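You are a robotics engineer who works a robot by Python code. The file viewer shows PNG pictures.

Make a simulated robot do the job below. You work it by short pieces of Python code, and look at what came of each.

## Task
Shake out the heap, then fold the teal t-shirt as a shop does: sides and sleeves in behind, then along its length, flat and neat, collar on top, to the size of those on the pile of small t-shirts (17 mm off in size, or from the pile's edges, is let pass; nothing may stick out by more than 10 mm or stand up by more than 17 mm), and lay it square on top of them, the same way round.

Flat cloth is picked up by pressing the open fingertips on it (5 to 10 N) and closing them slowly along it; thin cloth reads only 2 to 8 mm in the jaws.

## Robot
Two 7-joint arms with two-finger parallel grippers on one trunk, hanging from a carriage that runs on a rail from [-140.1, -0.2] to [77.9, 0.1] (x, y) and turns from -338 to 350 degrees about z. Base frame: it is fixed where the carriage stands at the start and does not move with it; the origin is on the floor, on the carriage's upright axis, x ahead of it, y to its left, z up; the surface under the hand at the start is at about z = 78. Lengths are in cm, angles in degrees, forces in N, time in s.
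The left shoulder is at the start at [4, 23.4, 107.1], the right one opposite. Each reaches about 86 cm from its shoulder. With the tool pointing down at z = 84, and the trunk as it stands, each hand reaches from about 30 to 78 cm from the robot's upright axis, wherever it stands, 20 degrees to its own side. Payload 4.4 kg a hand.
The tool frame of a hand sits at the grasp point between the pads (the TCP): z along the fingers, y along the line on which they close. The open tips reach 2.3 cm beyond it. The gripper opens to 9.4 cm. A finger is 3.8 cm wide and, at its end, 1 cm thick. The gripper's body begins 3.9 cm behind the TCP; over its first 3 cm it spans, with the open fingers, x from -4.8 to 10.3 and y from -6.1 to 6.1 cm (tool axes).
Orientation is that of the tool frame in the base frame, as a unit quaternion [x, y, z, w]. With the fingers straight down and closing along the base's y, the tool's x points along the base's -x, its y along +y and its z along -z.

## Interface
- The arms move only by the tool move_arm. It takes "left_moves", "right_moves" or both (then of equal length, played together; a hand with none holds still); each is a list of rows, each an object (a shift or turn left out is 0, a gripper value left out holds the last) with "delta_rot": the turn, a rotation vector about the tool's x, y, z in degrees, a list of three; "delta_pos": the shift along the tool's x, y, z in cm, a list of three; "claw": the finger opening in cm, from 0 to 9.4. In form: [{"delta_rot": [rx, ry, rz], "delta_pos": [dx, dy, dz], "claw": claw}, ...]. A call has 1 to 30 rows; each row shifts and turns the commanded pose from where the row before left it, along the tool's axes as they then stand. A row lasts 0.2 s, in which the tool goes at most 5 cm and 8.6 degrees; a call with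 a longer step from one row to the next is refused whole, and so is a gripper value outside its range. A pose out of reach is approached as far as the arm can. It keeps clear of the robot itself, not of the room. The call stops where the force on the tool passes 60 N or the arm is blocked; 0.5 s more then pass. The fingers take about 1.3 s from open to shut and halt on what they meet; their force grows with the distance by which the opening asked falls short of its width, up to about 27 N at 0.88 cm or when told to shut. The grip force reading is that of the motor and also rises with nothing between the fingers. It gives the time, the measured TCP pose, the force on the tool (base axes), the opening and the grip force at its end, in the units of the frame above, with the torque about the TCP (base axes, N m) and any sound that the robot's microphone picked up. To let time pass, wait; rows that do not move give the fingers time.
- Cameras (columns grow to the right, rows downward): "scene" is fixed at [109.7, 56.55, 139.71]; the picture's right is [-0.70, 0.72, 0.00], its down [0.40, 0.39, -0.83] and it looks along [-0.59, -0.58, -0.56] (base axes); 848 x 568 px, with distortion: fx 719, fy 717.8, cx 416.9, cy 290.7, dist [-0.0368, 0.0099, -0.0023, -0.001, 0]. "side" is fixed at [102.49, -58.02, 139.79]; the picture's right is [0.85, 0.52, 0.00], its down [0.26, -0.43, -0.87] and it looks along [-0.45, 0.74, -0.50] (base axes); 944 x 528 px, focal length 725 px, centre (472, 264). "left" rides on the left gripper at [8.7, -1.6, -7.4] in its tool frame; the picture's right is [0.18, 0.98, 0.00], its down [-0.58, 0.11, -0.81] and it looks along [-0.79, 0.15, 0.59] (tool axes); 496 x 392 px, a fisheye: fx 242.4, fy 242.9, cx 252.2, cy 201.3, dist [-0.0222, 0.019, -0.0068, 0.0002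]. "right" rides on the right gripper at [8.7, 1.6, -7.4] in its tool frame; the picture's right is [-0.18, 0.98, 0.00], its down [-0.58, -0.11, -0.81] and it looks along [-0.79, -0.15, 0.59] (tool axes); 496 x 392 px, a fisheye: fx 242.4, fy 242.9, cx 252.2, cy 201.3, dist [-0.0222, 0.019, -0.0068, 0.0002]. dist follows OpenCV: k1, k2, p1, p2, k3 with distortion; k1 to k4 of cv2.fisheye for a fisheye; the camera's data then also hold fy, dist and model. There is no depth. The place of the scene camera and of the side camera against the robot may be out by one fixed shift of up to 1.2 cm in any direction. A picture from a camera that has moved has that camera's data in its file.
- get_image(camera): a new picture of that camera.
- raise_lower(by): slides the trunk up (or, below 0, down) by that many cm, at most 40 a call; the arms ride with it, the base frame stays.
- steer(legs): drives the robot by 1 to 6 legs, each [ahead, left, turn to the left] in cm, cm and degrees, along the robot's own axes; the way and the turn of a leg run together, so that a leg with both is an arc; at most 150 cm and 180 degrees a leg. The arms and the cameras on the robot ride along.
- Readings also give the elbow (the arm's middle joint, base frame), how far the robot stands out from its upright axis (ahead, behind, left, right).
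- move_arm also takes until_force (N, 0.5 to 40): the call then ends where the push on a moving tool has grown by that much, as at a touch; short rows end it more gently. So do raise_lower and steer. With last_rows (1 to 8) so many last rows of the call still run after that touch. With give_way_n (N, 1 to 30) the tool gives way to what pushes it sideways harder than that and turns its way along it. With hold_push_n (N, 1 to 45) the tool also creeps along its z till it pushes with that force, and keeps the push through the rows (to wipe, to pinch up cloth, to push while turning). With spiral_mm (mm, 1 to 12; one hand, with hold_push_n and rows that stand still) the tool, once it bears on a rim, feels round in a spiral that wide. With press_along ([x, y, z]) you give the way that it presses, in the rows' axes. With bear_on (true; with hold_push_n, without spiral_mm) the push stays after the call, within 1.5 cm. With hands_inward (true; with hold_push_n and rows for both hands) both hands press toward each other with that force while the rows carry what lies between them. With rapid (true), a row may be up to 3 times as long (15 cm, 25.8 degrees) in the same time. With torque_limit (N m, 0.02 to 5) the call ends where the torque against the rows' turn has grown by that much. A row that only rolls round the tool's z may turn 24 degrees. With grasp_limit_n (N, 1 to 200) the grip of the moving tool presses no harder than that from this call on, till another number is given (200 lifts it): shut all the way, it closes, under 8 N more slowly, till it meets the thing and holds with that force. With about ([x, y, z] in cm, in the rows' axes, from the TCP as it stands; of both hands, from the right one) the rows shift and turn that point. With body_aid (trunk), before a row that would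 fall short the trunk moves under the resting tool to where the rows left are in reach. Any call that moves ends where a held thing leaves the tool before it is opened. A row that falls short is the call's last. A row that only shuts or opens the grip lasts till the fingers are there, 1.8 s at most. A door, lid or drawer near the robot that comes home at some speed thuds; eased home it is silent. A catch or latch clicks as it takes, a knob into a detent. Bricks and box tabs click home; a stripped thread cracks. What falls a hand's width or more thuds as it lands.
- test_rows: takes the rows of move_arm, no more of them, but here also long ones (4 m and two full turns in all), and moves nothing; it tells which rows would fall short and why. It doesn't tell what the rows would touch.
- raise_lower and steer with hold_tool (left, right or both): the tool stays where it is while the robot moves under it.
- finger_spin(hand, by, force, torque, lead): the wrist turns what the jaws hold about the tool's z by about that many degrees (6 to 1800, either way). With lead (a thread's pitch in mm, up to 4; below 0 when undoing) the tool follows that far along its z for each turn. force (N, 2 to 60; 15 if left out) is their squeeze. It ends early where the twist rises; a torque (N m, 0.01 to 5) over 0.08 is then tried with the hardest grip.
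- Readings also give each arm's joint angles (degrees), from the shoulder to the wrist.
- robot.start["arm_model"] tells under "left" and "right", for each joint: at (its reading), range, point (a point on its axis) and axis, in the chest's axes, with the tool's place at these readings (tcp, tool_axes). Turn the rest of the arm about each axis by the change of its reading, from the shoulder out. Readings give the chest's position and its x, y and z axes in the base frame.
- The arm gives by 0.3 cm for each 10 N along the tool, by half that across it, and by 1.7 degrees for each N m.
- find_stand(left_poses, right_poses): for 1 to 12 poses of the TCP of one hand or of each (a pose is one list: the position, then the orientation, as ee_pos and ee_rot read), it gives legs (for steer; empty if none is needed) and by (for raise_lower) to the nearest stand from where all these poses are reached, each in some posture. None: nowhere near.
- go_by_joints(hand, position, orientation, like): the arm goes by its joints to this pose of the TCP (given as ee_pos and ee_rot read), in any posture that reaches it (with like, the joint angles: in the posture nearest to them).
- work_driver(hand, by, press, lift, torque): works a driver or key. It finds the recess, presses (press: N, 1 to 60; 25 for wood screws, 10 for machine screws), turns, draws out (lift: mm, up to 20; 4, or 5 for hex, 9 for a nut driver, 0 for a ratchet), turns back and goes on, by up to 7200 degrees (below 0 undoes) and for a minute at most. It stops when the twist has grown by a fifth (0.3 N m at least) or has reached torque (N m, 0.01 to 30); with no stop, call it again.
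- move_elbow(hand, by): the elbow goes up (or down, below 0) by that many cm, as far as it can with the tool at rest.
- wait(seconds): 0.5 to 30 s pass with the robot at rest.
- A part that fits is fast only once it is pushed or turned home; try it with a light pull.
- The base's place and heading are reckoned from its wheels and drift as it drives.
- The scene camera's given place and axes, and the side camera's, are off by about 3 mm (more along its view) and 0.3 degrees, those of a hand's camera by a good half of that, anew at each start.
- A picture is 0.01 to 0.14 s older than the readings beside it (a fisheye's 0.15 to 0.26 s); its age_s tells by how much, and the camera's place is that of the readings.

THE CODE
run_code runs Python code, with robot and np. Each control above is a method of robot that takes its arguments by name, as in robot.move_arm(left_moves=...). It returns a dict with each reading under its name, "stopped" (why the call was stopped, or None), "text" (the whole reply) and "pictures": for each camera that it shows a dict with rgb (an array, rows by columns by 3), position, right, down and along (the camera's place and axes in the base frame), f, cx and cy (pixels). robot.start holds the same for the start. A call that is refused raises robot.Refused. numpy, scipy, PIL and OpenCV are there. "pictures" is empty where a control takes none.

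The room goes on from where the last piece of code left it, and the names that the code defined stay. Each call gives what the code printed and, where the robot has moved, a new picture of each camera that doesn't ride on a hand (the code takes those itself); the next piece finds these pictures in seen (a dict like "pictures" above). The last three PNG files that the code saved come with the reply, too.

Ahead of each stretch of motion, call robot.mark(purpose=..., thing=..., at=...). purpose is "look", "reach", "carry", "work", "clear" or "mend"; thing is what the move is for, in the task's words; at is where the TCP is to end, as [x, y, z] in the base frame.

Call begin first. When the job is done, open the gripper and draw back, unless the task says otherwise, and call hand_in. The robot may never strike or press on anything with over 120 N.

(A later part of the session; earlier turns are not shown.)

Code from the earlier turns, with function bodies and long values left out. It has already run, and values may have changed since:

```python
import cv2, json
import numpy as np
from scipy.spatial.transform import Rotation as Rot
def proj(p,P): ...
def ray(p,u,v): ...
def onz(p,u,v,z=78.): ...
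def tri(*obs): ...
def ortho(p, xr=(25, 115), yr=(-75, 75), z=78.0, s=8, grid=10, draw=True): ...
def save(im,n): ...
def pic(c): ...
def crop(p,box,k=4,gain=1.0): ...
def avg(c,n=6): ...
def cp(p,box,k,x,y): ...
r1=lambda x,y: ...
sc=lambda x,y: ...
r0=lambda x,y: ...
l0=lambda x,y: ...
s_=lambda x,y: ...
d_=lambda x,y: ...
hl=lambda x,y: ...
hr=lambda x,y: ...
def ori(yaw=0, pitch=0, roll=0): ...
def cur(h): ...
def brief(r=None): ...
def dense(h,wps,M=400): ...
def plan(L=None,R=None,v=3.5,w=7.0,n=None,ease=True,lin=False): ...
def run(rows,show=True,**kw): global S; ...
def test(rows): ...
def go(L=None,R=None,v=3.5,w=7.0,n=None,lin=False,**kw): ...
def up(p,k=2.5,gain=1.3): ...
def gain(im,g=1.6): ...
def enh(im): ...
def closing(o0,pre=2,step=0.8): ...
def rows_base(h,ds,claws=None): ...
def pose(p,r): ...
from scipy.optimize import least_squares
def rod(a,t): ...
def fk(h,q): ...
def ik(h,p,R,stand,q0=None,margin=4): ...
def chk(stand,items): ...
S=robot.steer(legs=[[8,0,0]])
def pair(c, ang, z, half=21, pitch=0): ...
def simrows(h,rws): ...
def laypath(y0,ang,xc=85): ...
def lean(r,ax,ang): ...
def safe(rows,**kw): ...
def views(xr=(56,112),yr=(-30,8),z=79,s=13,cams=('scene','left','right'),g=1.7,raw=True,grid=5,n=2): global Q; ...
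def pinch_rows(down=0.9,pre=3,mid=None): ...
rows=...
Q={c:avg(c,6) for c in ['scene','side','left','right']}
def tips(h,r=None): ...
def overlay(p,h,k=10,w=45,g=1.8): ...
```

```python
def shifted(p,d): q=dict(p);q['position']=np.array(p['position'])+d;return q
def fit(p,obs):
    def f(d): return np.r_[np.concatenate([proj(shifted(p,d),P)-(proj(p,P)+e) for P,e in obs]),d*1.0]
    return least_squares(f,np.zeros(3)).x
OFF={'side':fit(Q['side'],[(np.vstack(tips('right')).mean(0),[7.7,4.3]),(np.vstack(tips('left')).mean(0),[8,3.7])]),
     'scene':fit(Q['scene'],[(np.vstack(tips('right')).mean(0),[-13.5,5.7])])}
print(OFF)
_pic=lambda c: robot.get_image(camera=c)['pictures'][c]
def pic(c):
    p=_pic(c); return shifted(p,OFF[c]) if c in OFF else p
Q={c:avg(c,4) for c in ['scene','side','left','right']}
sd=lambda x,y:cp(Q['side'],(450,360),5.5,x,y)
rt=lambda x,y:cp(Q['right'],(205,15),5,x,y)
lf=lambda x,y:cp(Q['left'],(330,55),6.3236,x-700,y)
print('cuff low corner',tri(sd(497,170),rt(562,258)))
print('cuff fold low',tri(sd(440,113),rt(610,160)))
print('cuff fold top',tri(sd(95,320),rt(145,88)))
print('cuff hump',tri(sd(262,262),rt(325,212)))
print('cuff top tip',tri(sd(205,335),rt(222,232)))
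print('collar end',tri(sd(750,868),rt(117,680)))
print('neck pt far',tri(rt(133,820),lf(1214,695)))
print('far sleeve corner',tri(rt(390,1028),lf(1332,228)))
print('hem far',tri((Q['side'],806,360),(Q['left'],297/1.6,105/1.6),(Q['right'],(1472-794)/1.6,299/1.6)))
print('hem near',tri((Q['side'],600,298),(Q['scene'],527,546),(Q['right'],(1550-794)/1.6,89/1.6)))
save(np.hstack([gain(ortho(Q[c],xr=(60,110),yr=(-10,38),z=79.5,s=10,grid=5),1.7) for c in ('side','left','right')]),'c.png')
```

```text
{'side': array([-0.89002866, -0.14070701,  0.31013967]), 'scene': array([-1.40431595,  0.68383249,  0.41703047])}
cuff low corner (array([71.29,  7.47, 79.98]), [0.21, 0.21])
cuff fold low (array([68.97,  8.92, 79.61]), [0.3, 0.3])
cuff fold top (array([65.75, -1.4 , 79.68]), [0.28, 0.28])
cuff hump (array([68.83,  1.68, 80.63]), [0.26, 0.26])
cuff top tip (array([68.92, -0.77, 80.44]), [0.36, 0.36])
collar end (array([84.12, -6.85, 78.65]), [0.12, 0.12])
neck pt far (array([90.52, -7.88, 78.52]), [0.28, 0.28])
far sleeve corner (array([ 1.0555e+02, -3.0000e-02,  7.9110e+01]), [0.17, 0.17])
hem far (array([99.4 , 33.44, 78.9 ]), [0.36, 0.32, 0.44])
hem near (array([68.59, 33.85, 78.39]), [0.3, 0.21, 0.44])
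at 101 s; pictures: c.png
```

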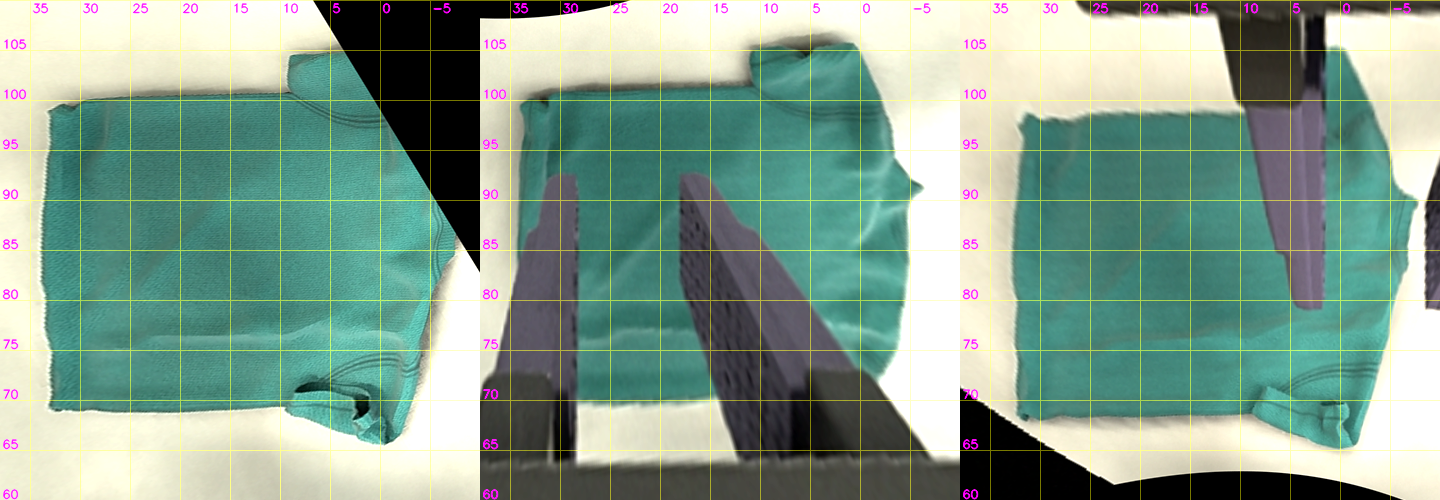

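```python
rows=plan(L=[([76,31,90],ori(-110),3.4),([69.7,31,84.5],ori(-90)),([69.7,31,81.6],ori(-90))],R=[([68.6,0.5,92],ori(0),4.6),([69,.9,85.5],ori(0)),([69,.9,83.6],ori(0))],v=4,w=8)
robot.mark(purpose='reach',thing='teal t-shirt (near side and sleeve)',at=[69.7,31,80.6])
if safe(rows):
    views(xr=(60,85),yr=(-8,38),z=78.8,s=15,cams=('left','right'))
```

```text
t 103.9 stopped: None
  left [69.71, 31.03, 81.36] ypr [-90.2   0.1   0.4] F [-0.5, 0.2, 2.7] open 3.42 g 0.0 elb [55.0, 58.5, 107.5]
  right [69.05, 0.88, 83.58] ypr [-0.2 -0.1 -0.2] F [0.9, 0.0, 0.2] open 4.56 g 0.1 elb [78.2, -28.3, 111.2]
at 104 s; pictures: scene, side, b.png, a.png
```

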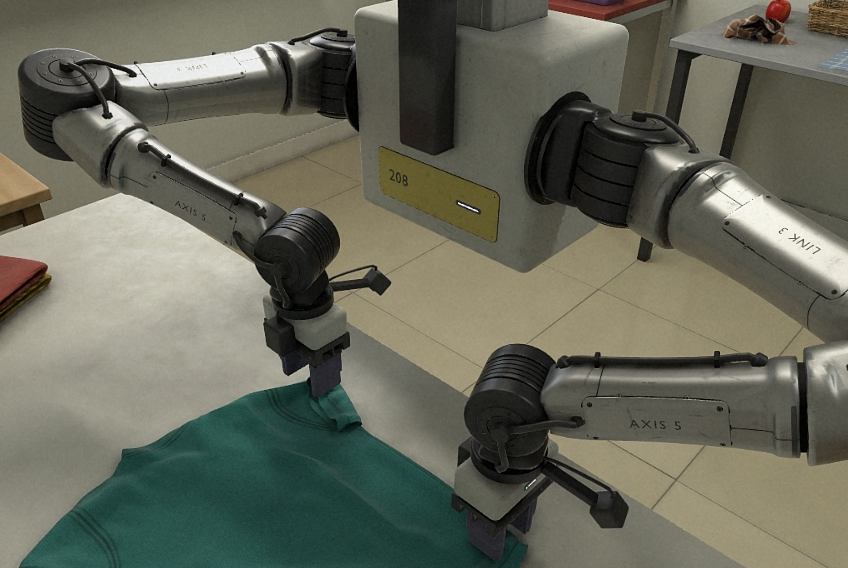

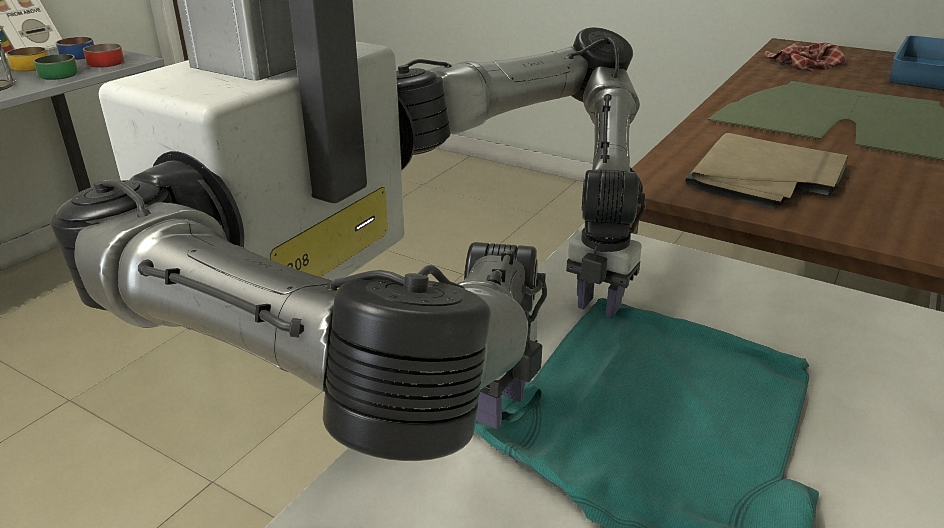

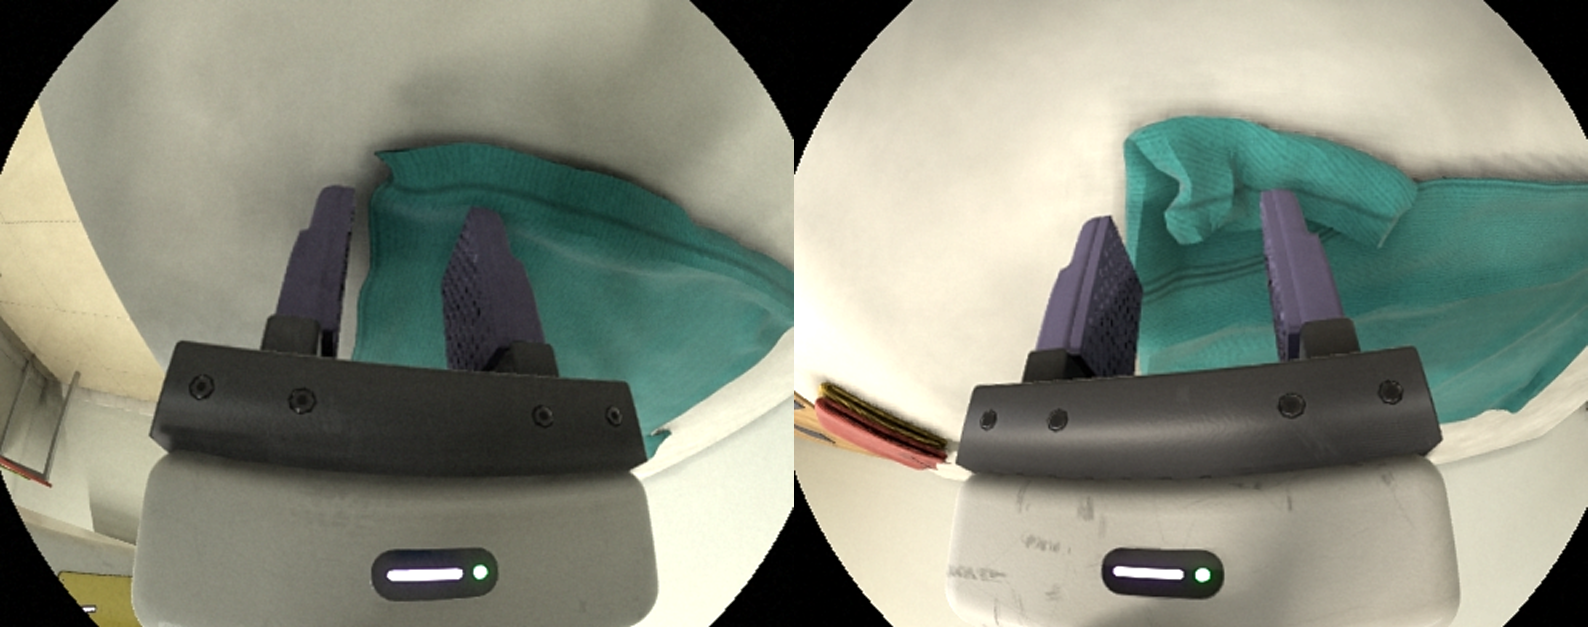

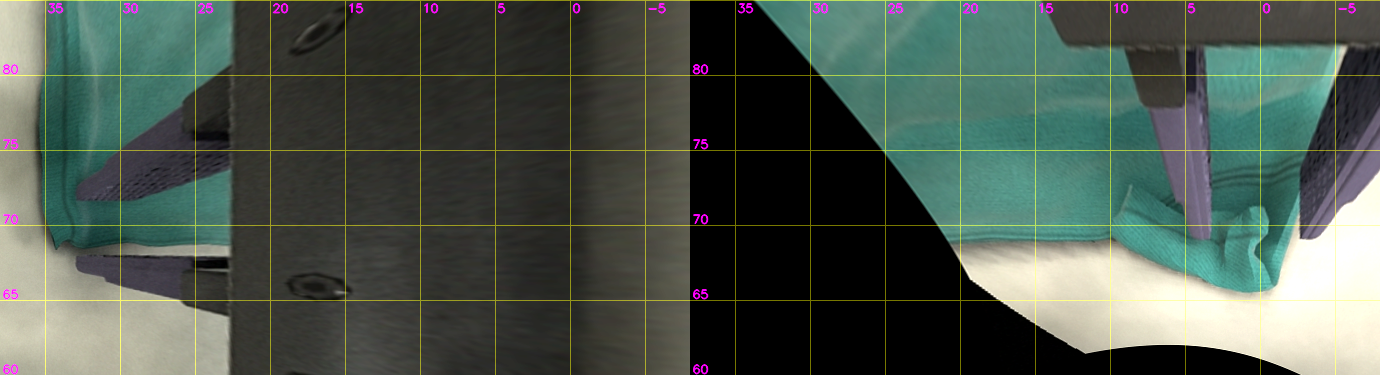

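```python
def edge_pinch(h,o0,toward,down=0.6):
    # toward: base vector of the way to the finger that stays on the cloth
    p,r=cur(h);d=r.inv().apply(np.array(toward,float));d[2]=0;s=(o0-0.4)/2
    return [{'delta_pos':[0,0,down/2]} for i in range(2)]+[{} for i in range(3)]+[{'claw':0.,'delta_pos':(d*s*.3).tolist()},{'delta_pos':(d*s*.45).tolist()},{'delta_pos':(d*s*.25).tolist()},{},{},{}]
rows=plan(L=[([69.7,31.8,81.2],ori(-90))],R=[([68.5,1.1,81.9],ori(0))],v=1)
rows['right_moves']+=[{'claw':0.}];rows['left_moves']+=[{}]
run(rows)
run({'left_moves':edge_pinch('left',3.4,[1,0,0],0.5)},hold_push_n=6)
views(xr=(60,108),yr=(-10,38),z=78.8,s=12,cams=('side','scene'))
```

```text
t 106.2 stopped: None
  left [69.74, 31.73, 81.23] ypr [-90.2  -0.2   0.1] F [-0.4, -0.9, 1.3] open 3.42 g 0.1 elb [54.4, 58.7, 107.5]
  right [68.46, 1.08, 81.88] ypr [0.3 0.3 0.1] F [0.7, 0.0, -0.3] open 0.27 g 27.3 elb [78.4, -27.7, 109.9]
t 108.7 stopped: None
  left [71.24, 31.81, 80.58] ypr [-89.7  -0.   -0.2] F [-3.1, -0.7, 5.7] open 0.33 g 27.3 elb [55.4, 58.3, 107.4]
  right [68.46, 1.09, 81.86] ypr [0.3 0.3 0.1] F [0.6, -0.3, -0.2] open 0.27 g 27.0 elb [78.4, -27.7, 109.9]
at 109 s; pictures: scene, side, b.png, a.png
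```

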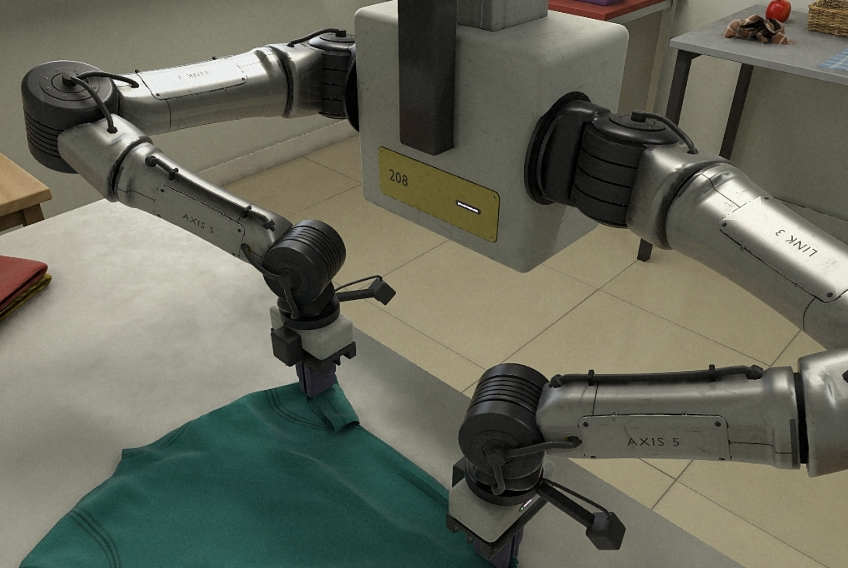

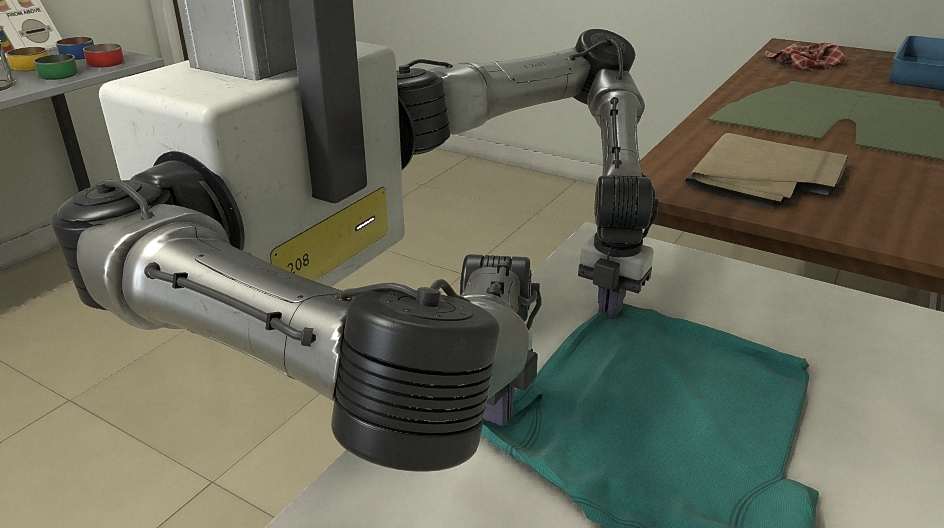

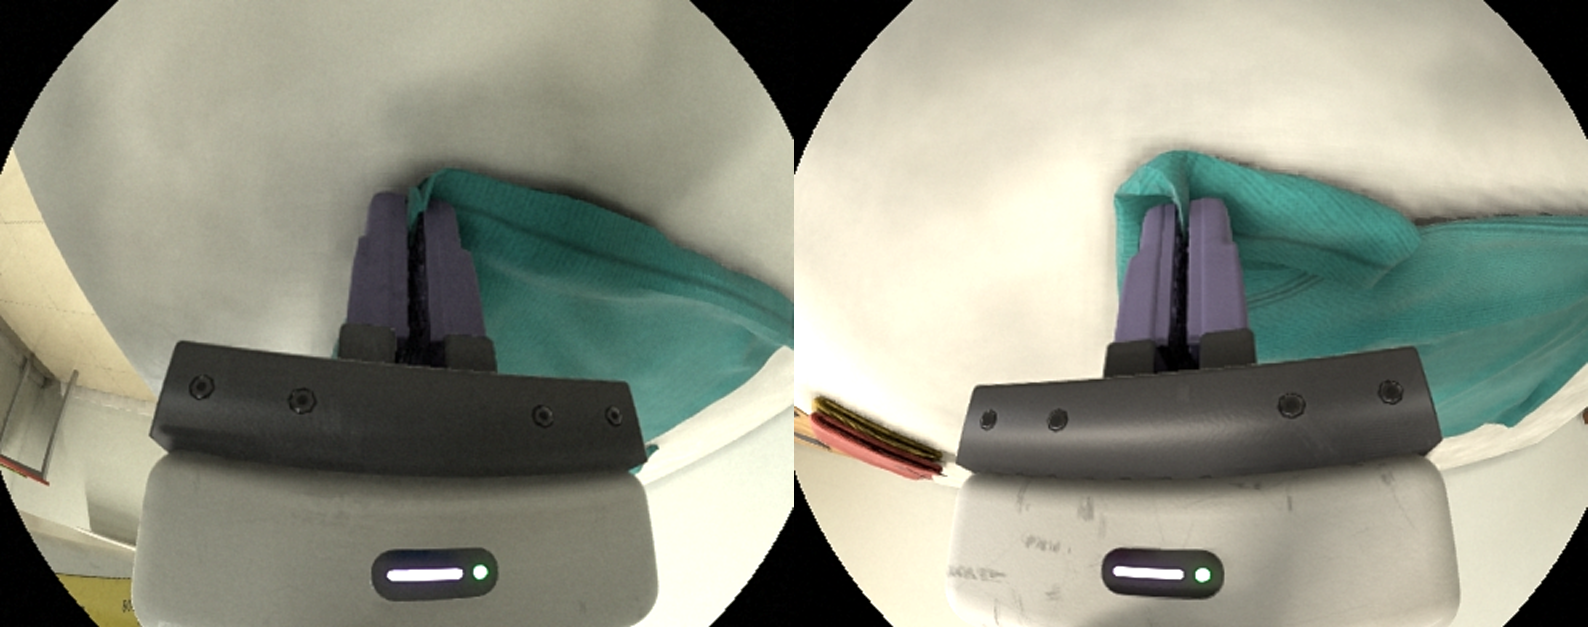

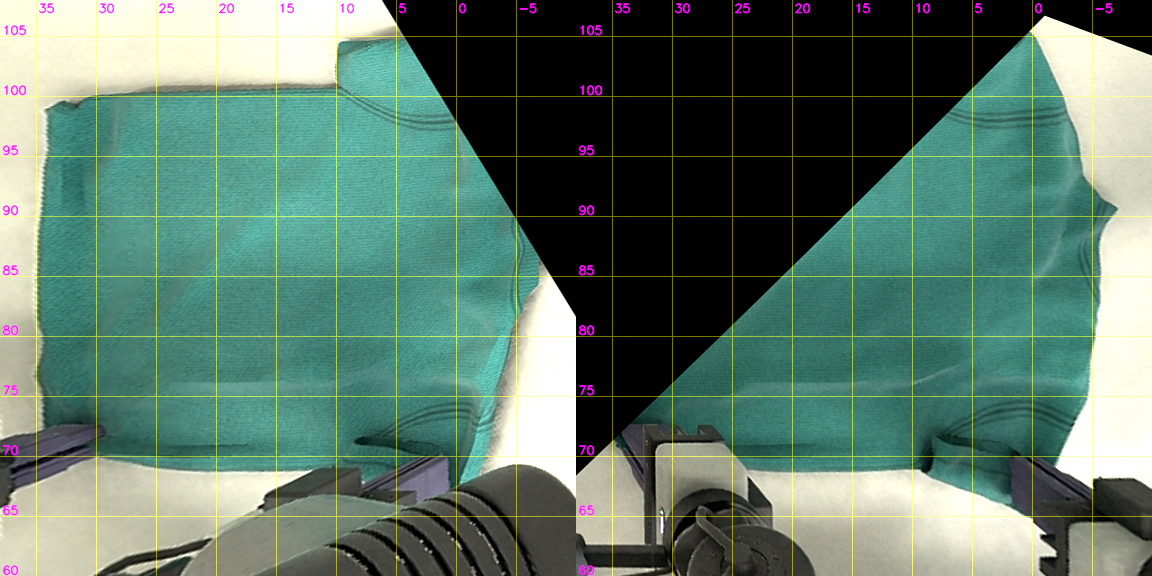

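```python
def tipw(p,r,c=None):
    w=(np.array(p,float)-r.apply([0,0,2.3]),r)
    return w+((c,) if c is not None else ())
LW=[tipw([72.4,31.8,81.5],ori(-90)),tipw([75.85,31.8,83.0],lean(ori(-90),'y',10)),tipw([79,31.8,81.8],lean(ori(-90),'y',22)),tipw([80.3,31.8,79.5],lean(ori(-90),'y',30))]
RW=[tipw([67.9,2,86.4],ori(8)),tipw([75.85,2.6,90.2],ori(20)),tipw([84.2,2.8,86.8],ori(30)),tipw([88.2,2.8,80.4],ori(35))]
robot.mark(purpose='work',thing='teal t-shirt (fold near side and sleeve in)',at=list(map(float,LW[-1][0])))
if safe(plan(L=LW,R=RW,v=2.0,w=5)): views(xr=(60,108),yr=(-10,38),z=79,s=12,cams=('side','scene','left'))
```

```text
t 112.8 stopped: None
  left [81.44, 31.79, 81.4] ypr [-90.1  -0.2 -29.6] F [-0.4, -0.4, 0.7] open 0.3 g 27.1 elb [66.6, 51.3, 108.2]
  right [88.26, 2.77, 82.64] ypr [34.8 -0.3  0.3] F [0.1, 0.1, -0.3] open 0.27 g 27.1 elb [78.6, -27.1, 108.0]
at 113 s; pictures: scene, side, b.png, a.png
```

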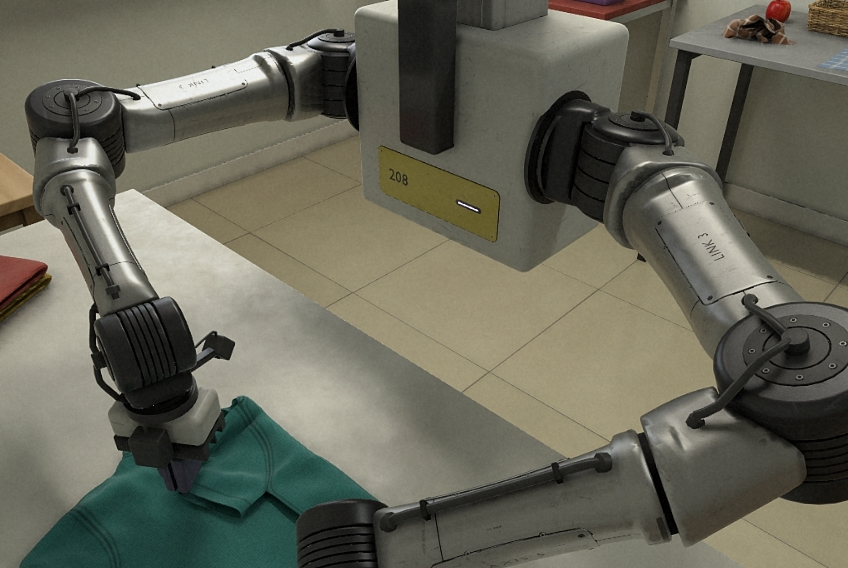

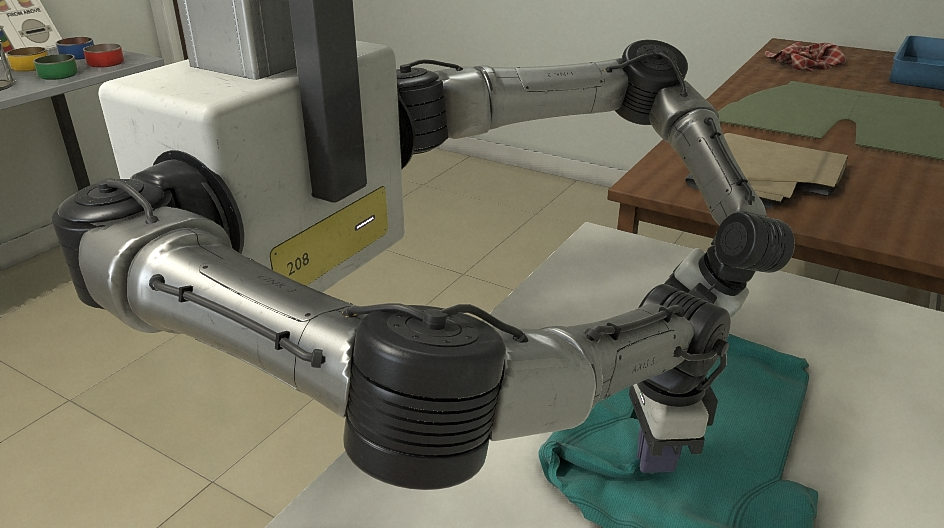

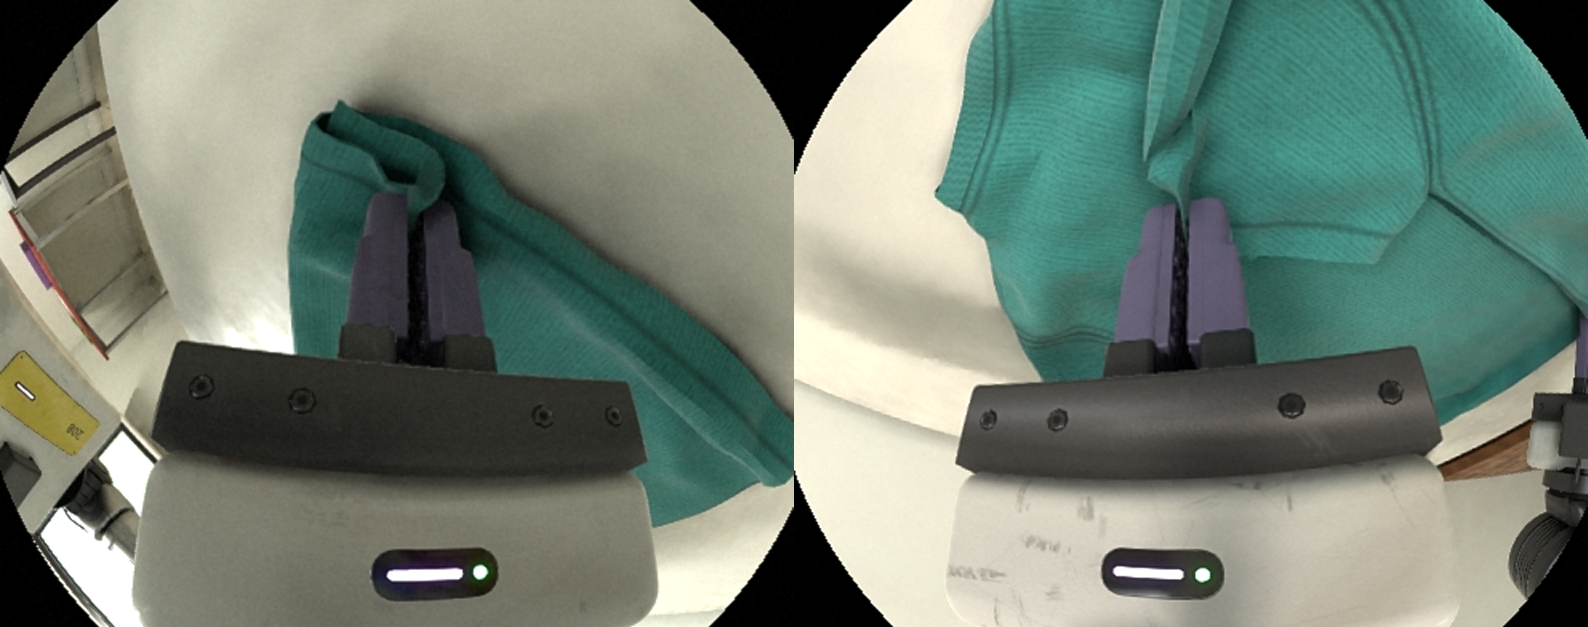

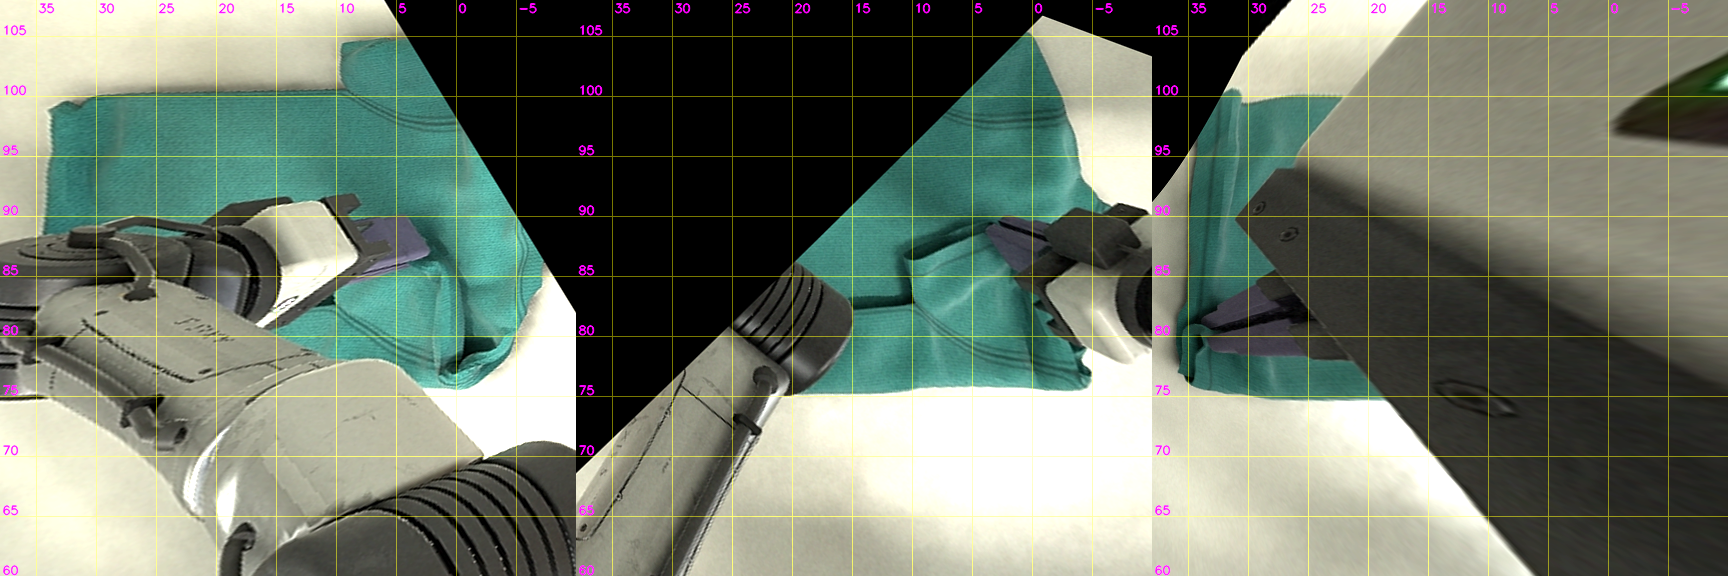

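```python
LW=[tipw([81.7,31.8,79.5],lean(ori(-90),'y',32))];RW=[tipw([88.8,2.4,79.5],ori(35))]
rows=plan(L=LW,R=RW,v=0.8)
rows['left_moves']+=[{'claw':2.0}];rows['right_moves']+=[{'claw':2.6}]
if safe(rows):
    robot.mark(purpose='reach',thing='teal t-shirt (far side and sleeve)',at=[96,32,95])
    LW=[tipw([84.2,31.8,82.5],lean(ori(-90),'y',32)),([96,33,95],ori(-90),3.4)];RW=[tipw([89.2,2.2,83.5],ori(35)),([98,-3,97],ori(70),3.4)]
    if safe(plan(L=LW,R=RW,v=3.5)): views(xr=(68,110),yr=(-10,38),z=79,s=11,cams=('side','left','right'))
```

```text
t 114.3 stopped: None
  left [82.91, 31.74, 81.4] ypr [-90.2   0.2 -32.3] F [-0.8, 0.4, -0.3] open 2.01 g 0.1 elb [67.8, 50.1, 107.9]
  right [88.74, 2.35, 81.87] ypr [35.2  0.3 -0.1] F [0.1, 0.5, -0.4] open 2.55 g 0.1 elb [78.6, -27.3, 107.6]
t 116.6 stopped: None
  left [96.01, 32.96, 95.08] ypr [-89.8   0.    0.2] F [-1.1, 0.0, 0.9] open 3.39 g 0.0 elb [67.7, 49.3, 113.9]
  right [98.11, -2.98, 96.94] ypr [69.9 -0.1  0.2] F [0.1, 0.2, -0.5] open 3.36 g 0.1 elb [77.9, -28.6, 113.6]
at 117 s; pictures: scene, side, b.png, a.png
```

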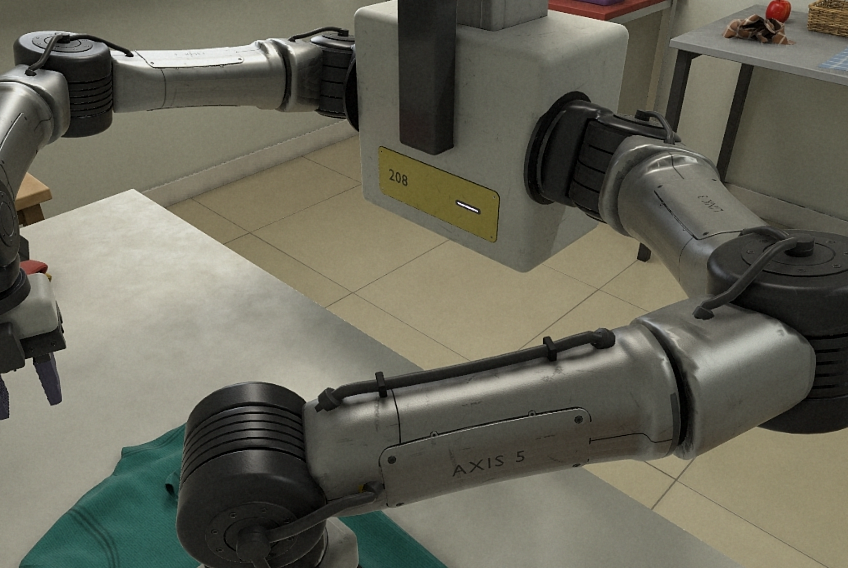

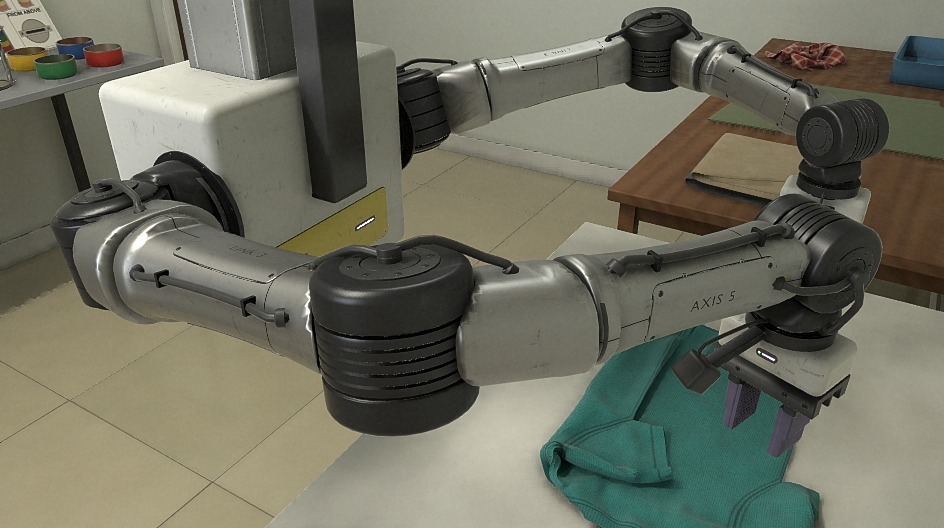

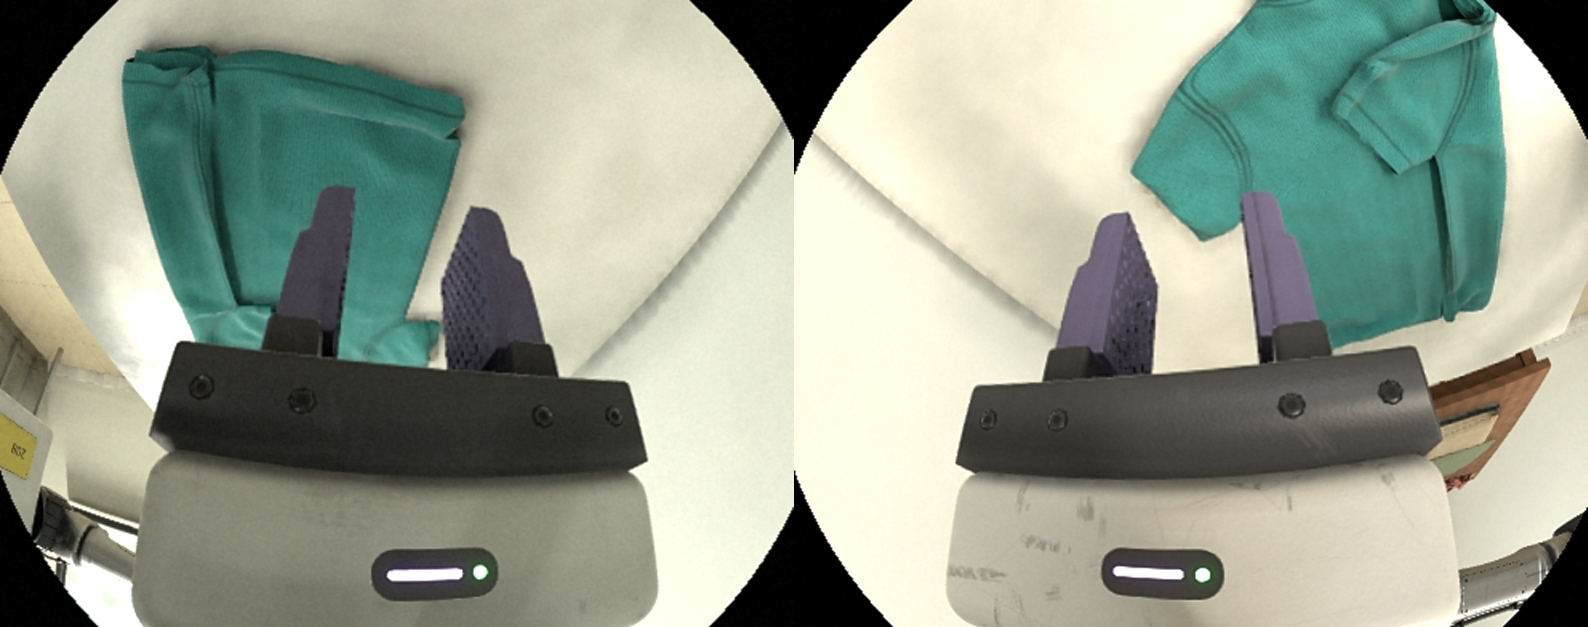

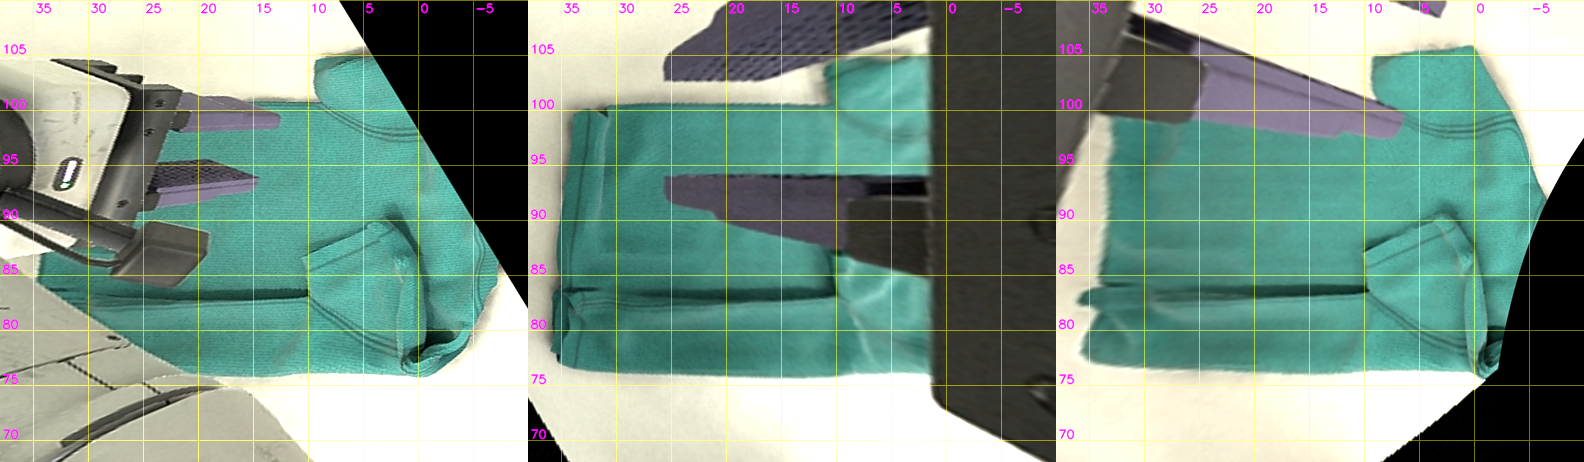

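```python
Q={c:avg(c,6) for c in ['scene','side','left','right']}
save(crop(Q['side'],(520,380,830,528),4.6,1.9),'a.png')
save(crop(Q['right'],(200,0,450,210),5,1.7),'b.png')
save(crop(Q['left'],(65,15,305,135),6,1.9),'c.png')
```

```text
at 117 s; pictures: a.png, b.png, c.png
```

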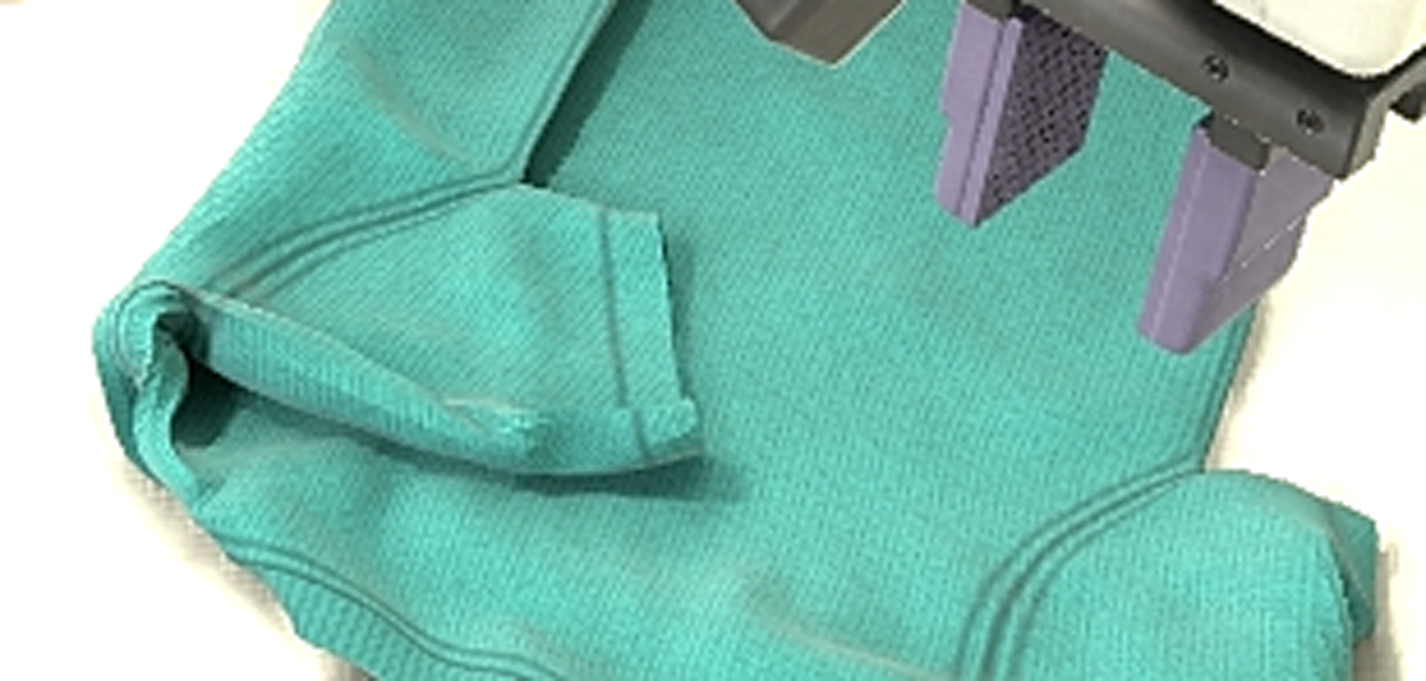

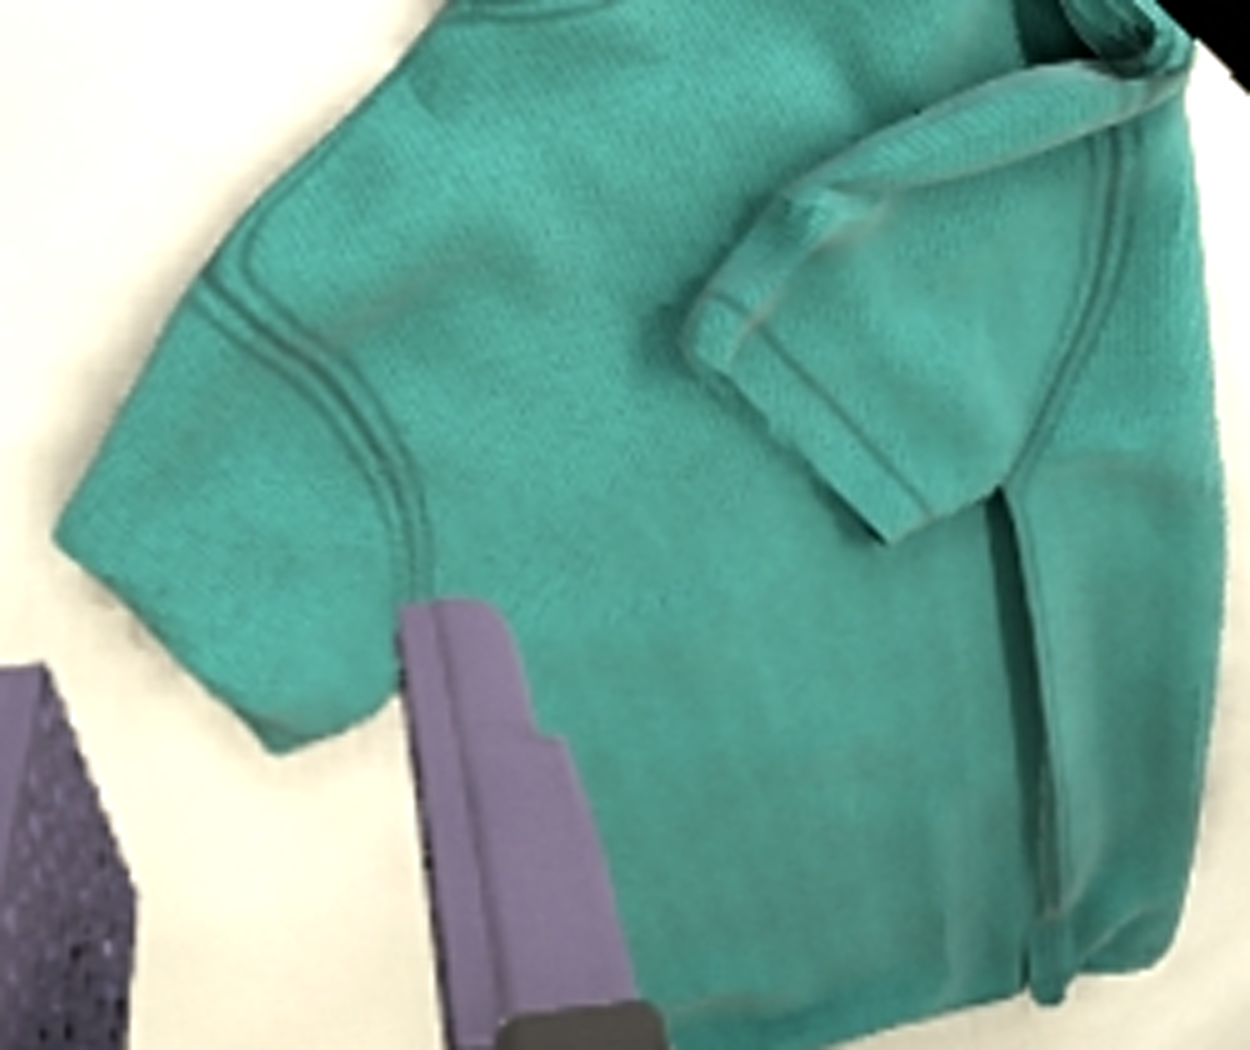

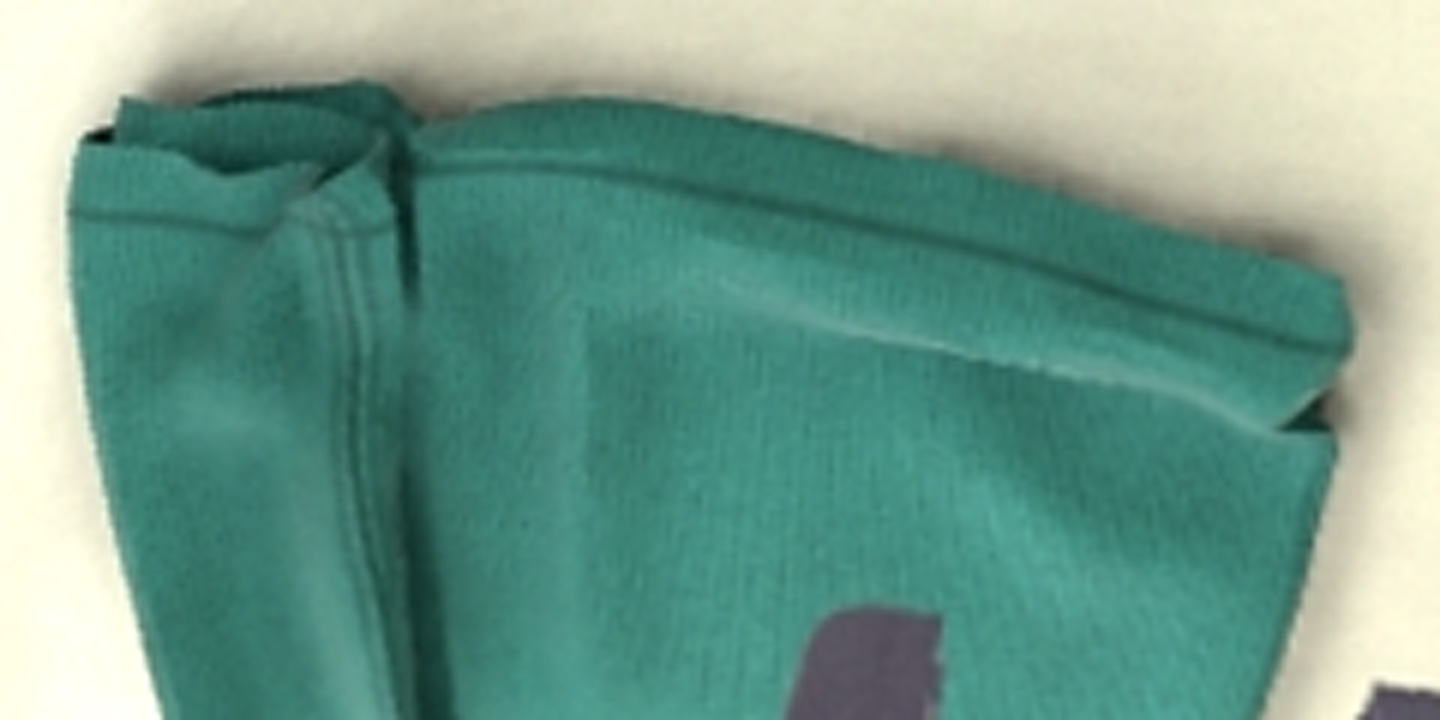

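```python
sd=lambda x,y:cp(Q['side'],(520,380),4.6,x,y)
rt=lambda x,y:cp(Q['right'],(200,0),5,x,y)
print('strip tip',tri(sd(525,425),rt(815,205)))
print('cuff top',tri(sd(690,405),rt(712,355)))
print('underarm',tri(sd(520,180),rt(1005,487)))
print('cuff low',tri(sd(655,213),rt(888,542)))
print('seam meets strip',tri(sd(232,298),rt(1112,128)))
print('loop top',tri(sd(165,290),rt(1135,95)))
print('far cuff low',tri(sd(1375,522),rt(278,752)))
for z in (79.5,80.5,81.5): print(z,[onz(*sd(x,y),z).round(1) for x,y in [(165,287),(300,330),(420,390),(200,355),(330,415),(480,470)]])
```

```text
strip tip (array([86.92, -0.4 , 81.07]), [0.11, 0.11])
cuff top (array([90.19,  1.72, 81.64]), [0.16, 0.16])
underarm (array([83.28,  9.53, 79.25]), [0.17, 0.17])
cuff low (array([87.08,  9.18, 80.18]), [0.24, 0.24])
seam meets strip (array([79.17,  0.11, 80.61]), [0.22, 0.22])
loop top (array([77.62, -0.09, 79.93]), [0.5, 0.5])
far cuff low (array([104.52,   8.74,  79.48]), [0.0, 0.0])
79.5 [array([76.9,  0.9, 79.5]), array([80.5,  1.3, 79.5]), array([83.8,  0.9, 79.5]), array([78.7, -0.8, 79.5]), array([82.2, -1. , 79.5]), array([86. , -0.8, 79.5])]
80.5 [array([77.3, -0.1, 80.5]), array([80.8,  0.3, 80.5]), array([84.1, -0. , 80.5]), array([79.1, -1.8, 80.5]), array([82.6, -1.9, 80.5]), array([86.3, -1.7, 80.5])]
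81.5 [array([77.7, -1.1, 81.5]), array([81.2, -0.7, 81.5]), array([84.4, -1. , 81.5]), array([79.4, -2.7, 81.5]), array([82.9, -2.9, 81.5]), array([86.5, -2.6, 81.5])]
at 117 s; pictures: none, as the robot has not moved
```

```python
def stroke_rows(h,o0,o1,away,down=0.6,pre=3):
    p,r=cur(h);d=r.inv().apply(np.array(away,float));d[2]=0;d/=np.linalg.norm(d);s=(o1-o0)/2
    st=[0.45];
    while sum(st)+0.72+0.3<s: st.append(0.72)
    rem=s-sum(st);st+=[rem*.65,rem*.35] if rem>0.6 else [rem]
    rows=[{'delta_pos':[0,0,down/2]} for i in range(2)]+[{} for i in range(pre)]
    for i,x in enumerate(st):
        rows.append({'delta_pos':(d*x).round(3).tolist()})
        if i==0: rows[-1]['claw']=o1
    return rows+[{},{}]
robot.mark(purpose='mend',thing='teal t-shirt (rolled sleeve edge)',at=[80,3.3,80.8])
r_=lean(ori(0),'x',-2)
if safe(plan(R=[([81,3.3,87],lean(ori(12),'x',-2),0.6),([80,3.3,81.6],r_)],v=3.5,w=8)):
    Q0=pic('right')
    run({'right_moves':stroke_rows('right',0.6,7.6,[0,-1,0],0.6)},hold_push_n=4)
    views(xr=(68,110),yr=(-10,38),z=79,s=11,cams=('side','right'))
    save(np.hstack([up(Q0,1.6,1.6),up(Q['right'],1.6,1.6)]),'b.png')
```

```text
t 119.2 stopped: None
  left [95.97, 32.97, 95.06] ypr [-89.7   0.    0.2] F [-0.7, -0.9, 1.6] open 3.39 g 0.1 elb [67.7, 49.3, 113.9]
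  right [79.96, 3.28, 81.51] ypr [ 0.3 -0.1 -2.1] F [0.5, -0.3, -0.8] open 0.54 g 0.2 elb [78.6, -26.7, 109.3]
t 122.1 stopped: None
  left [96.01, 33.04, 95.07] ypr [-89.7   0.    0.2] F [-1.1, -0.7, 1.6] open 3.39 g 0.1 elb [67.7, 49.3, 113.9]
  right [80.03, -0.17, 80.89] ypr [-0.1  0.3 -1.7] F [-0.4, 1.2, 3.5] open 7.62 g 0.0 elb [78.2, -30.1, 109.0]
at 122 s; pictures: scene, side, a.png, b.png
```

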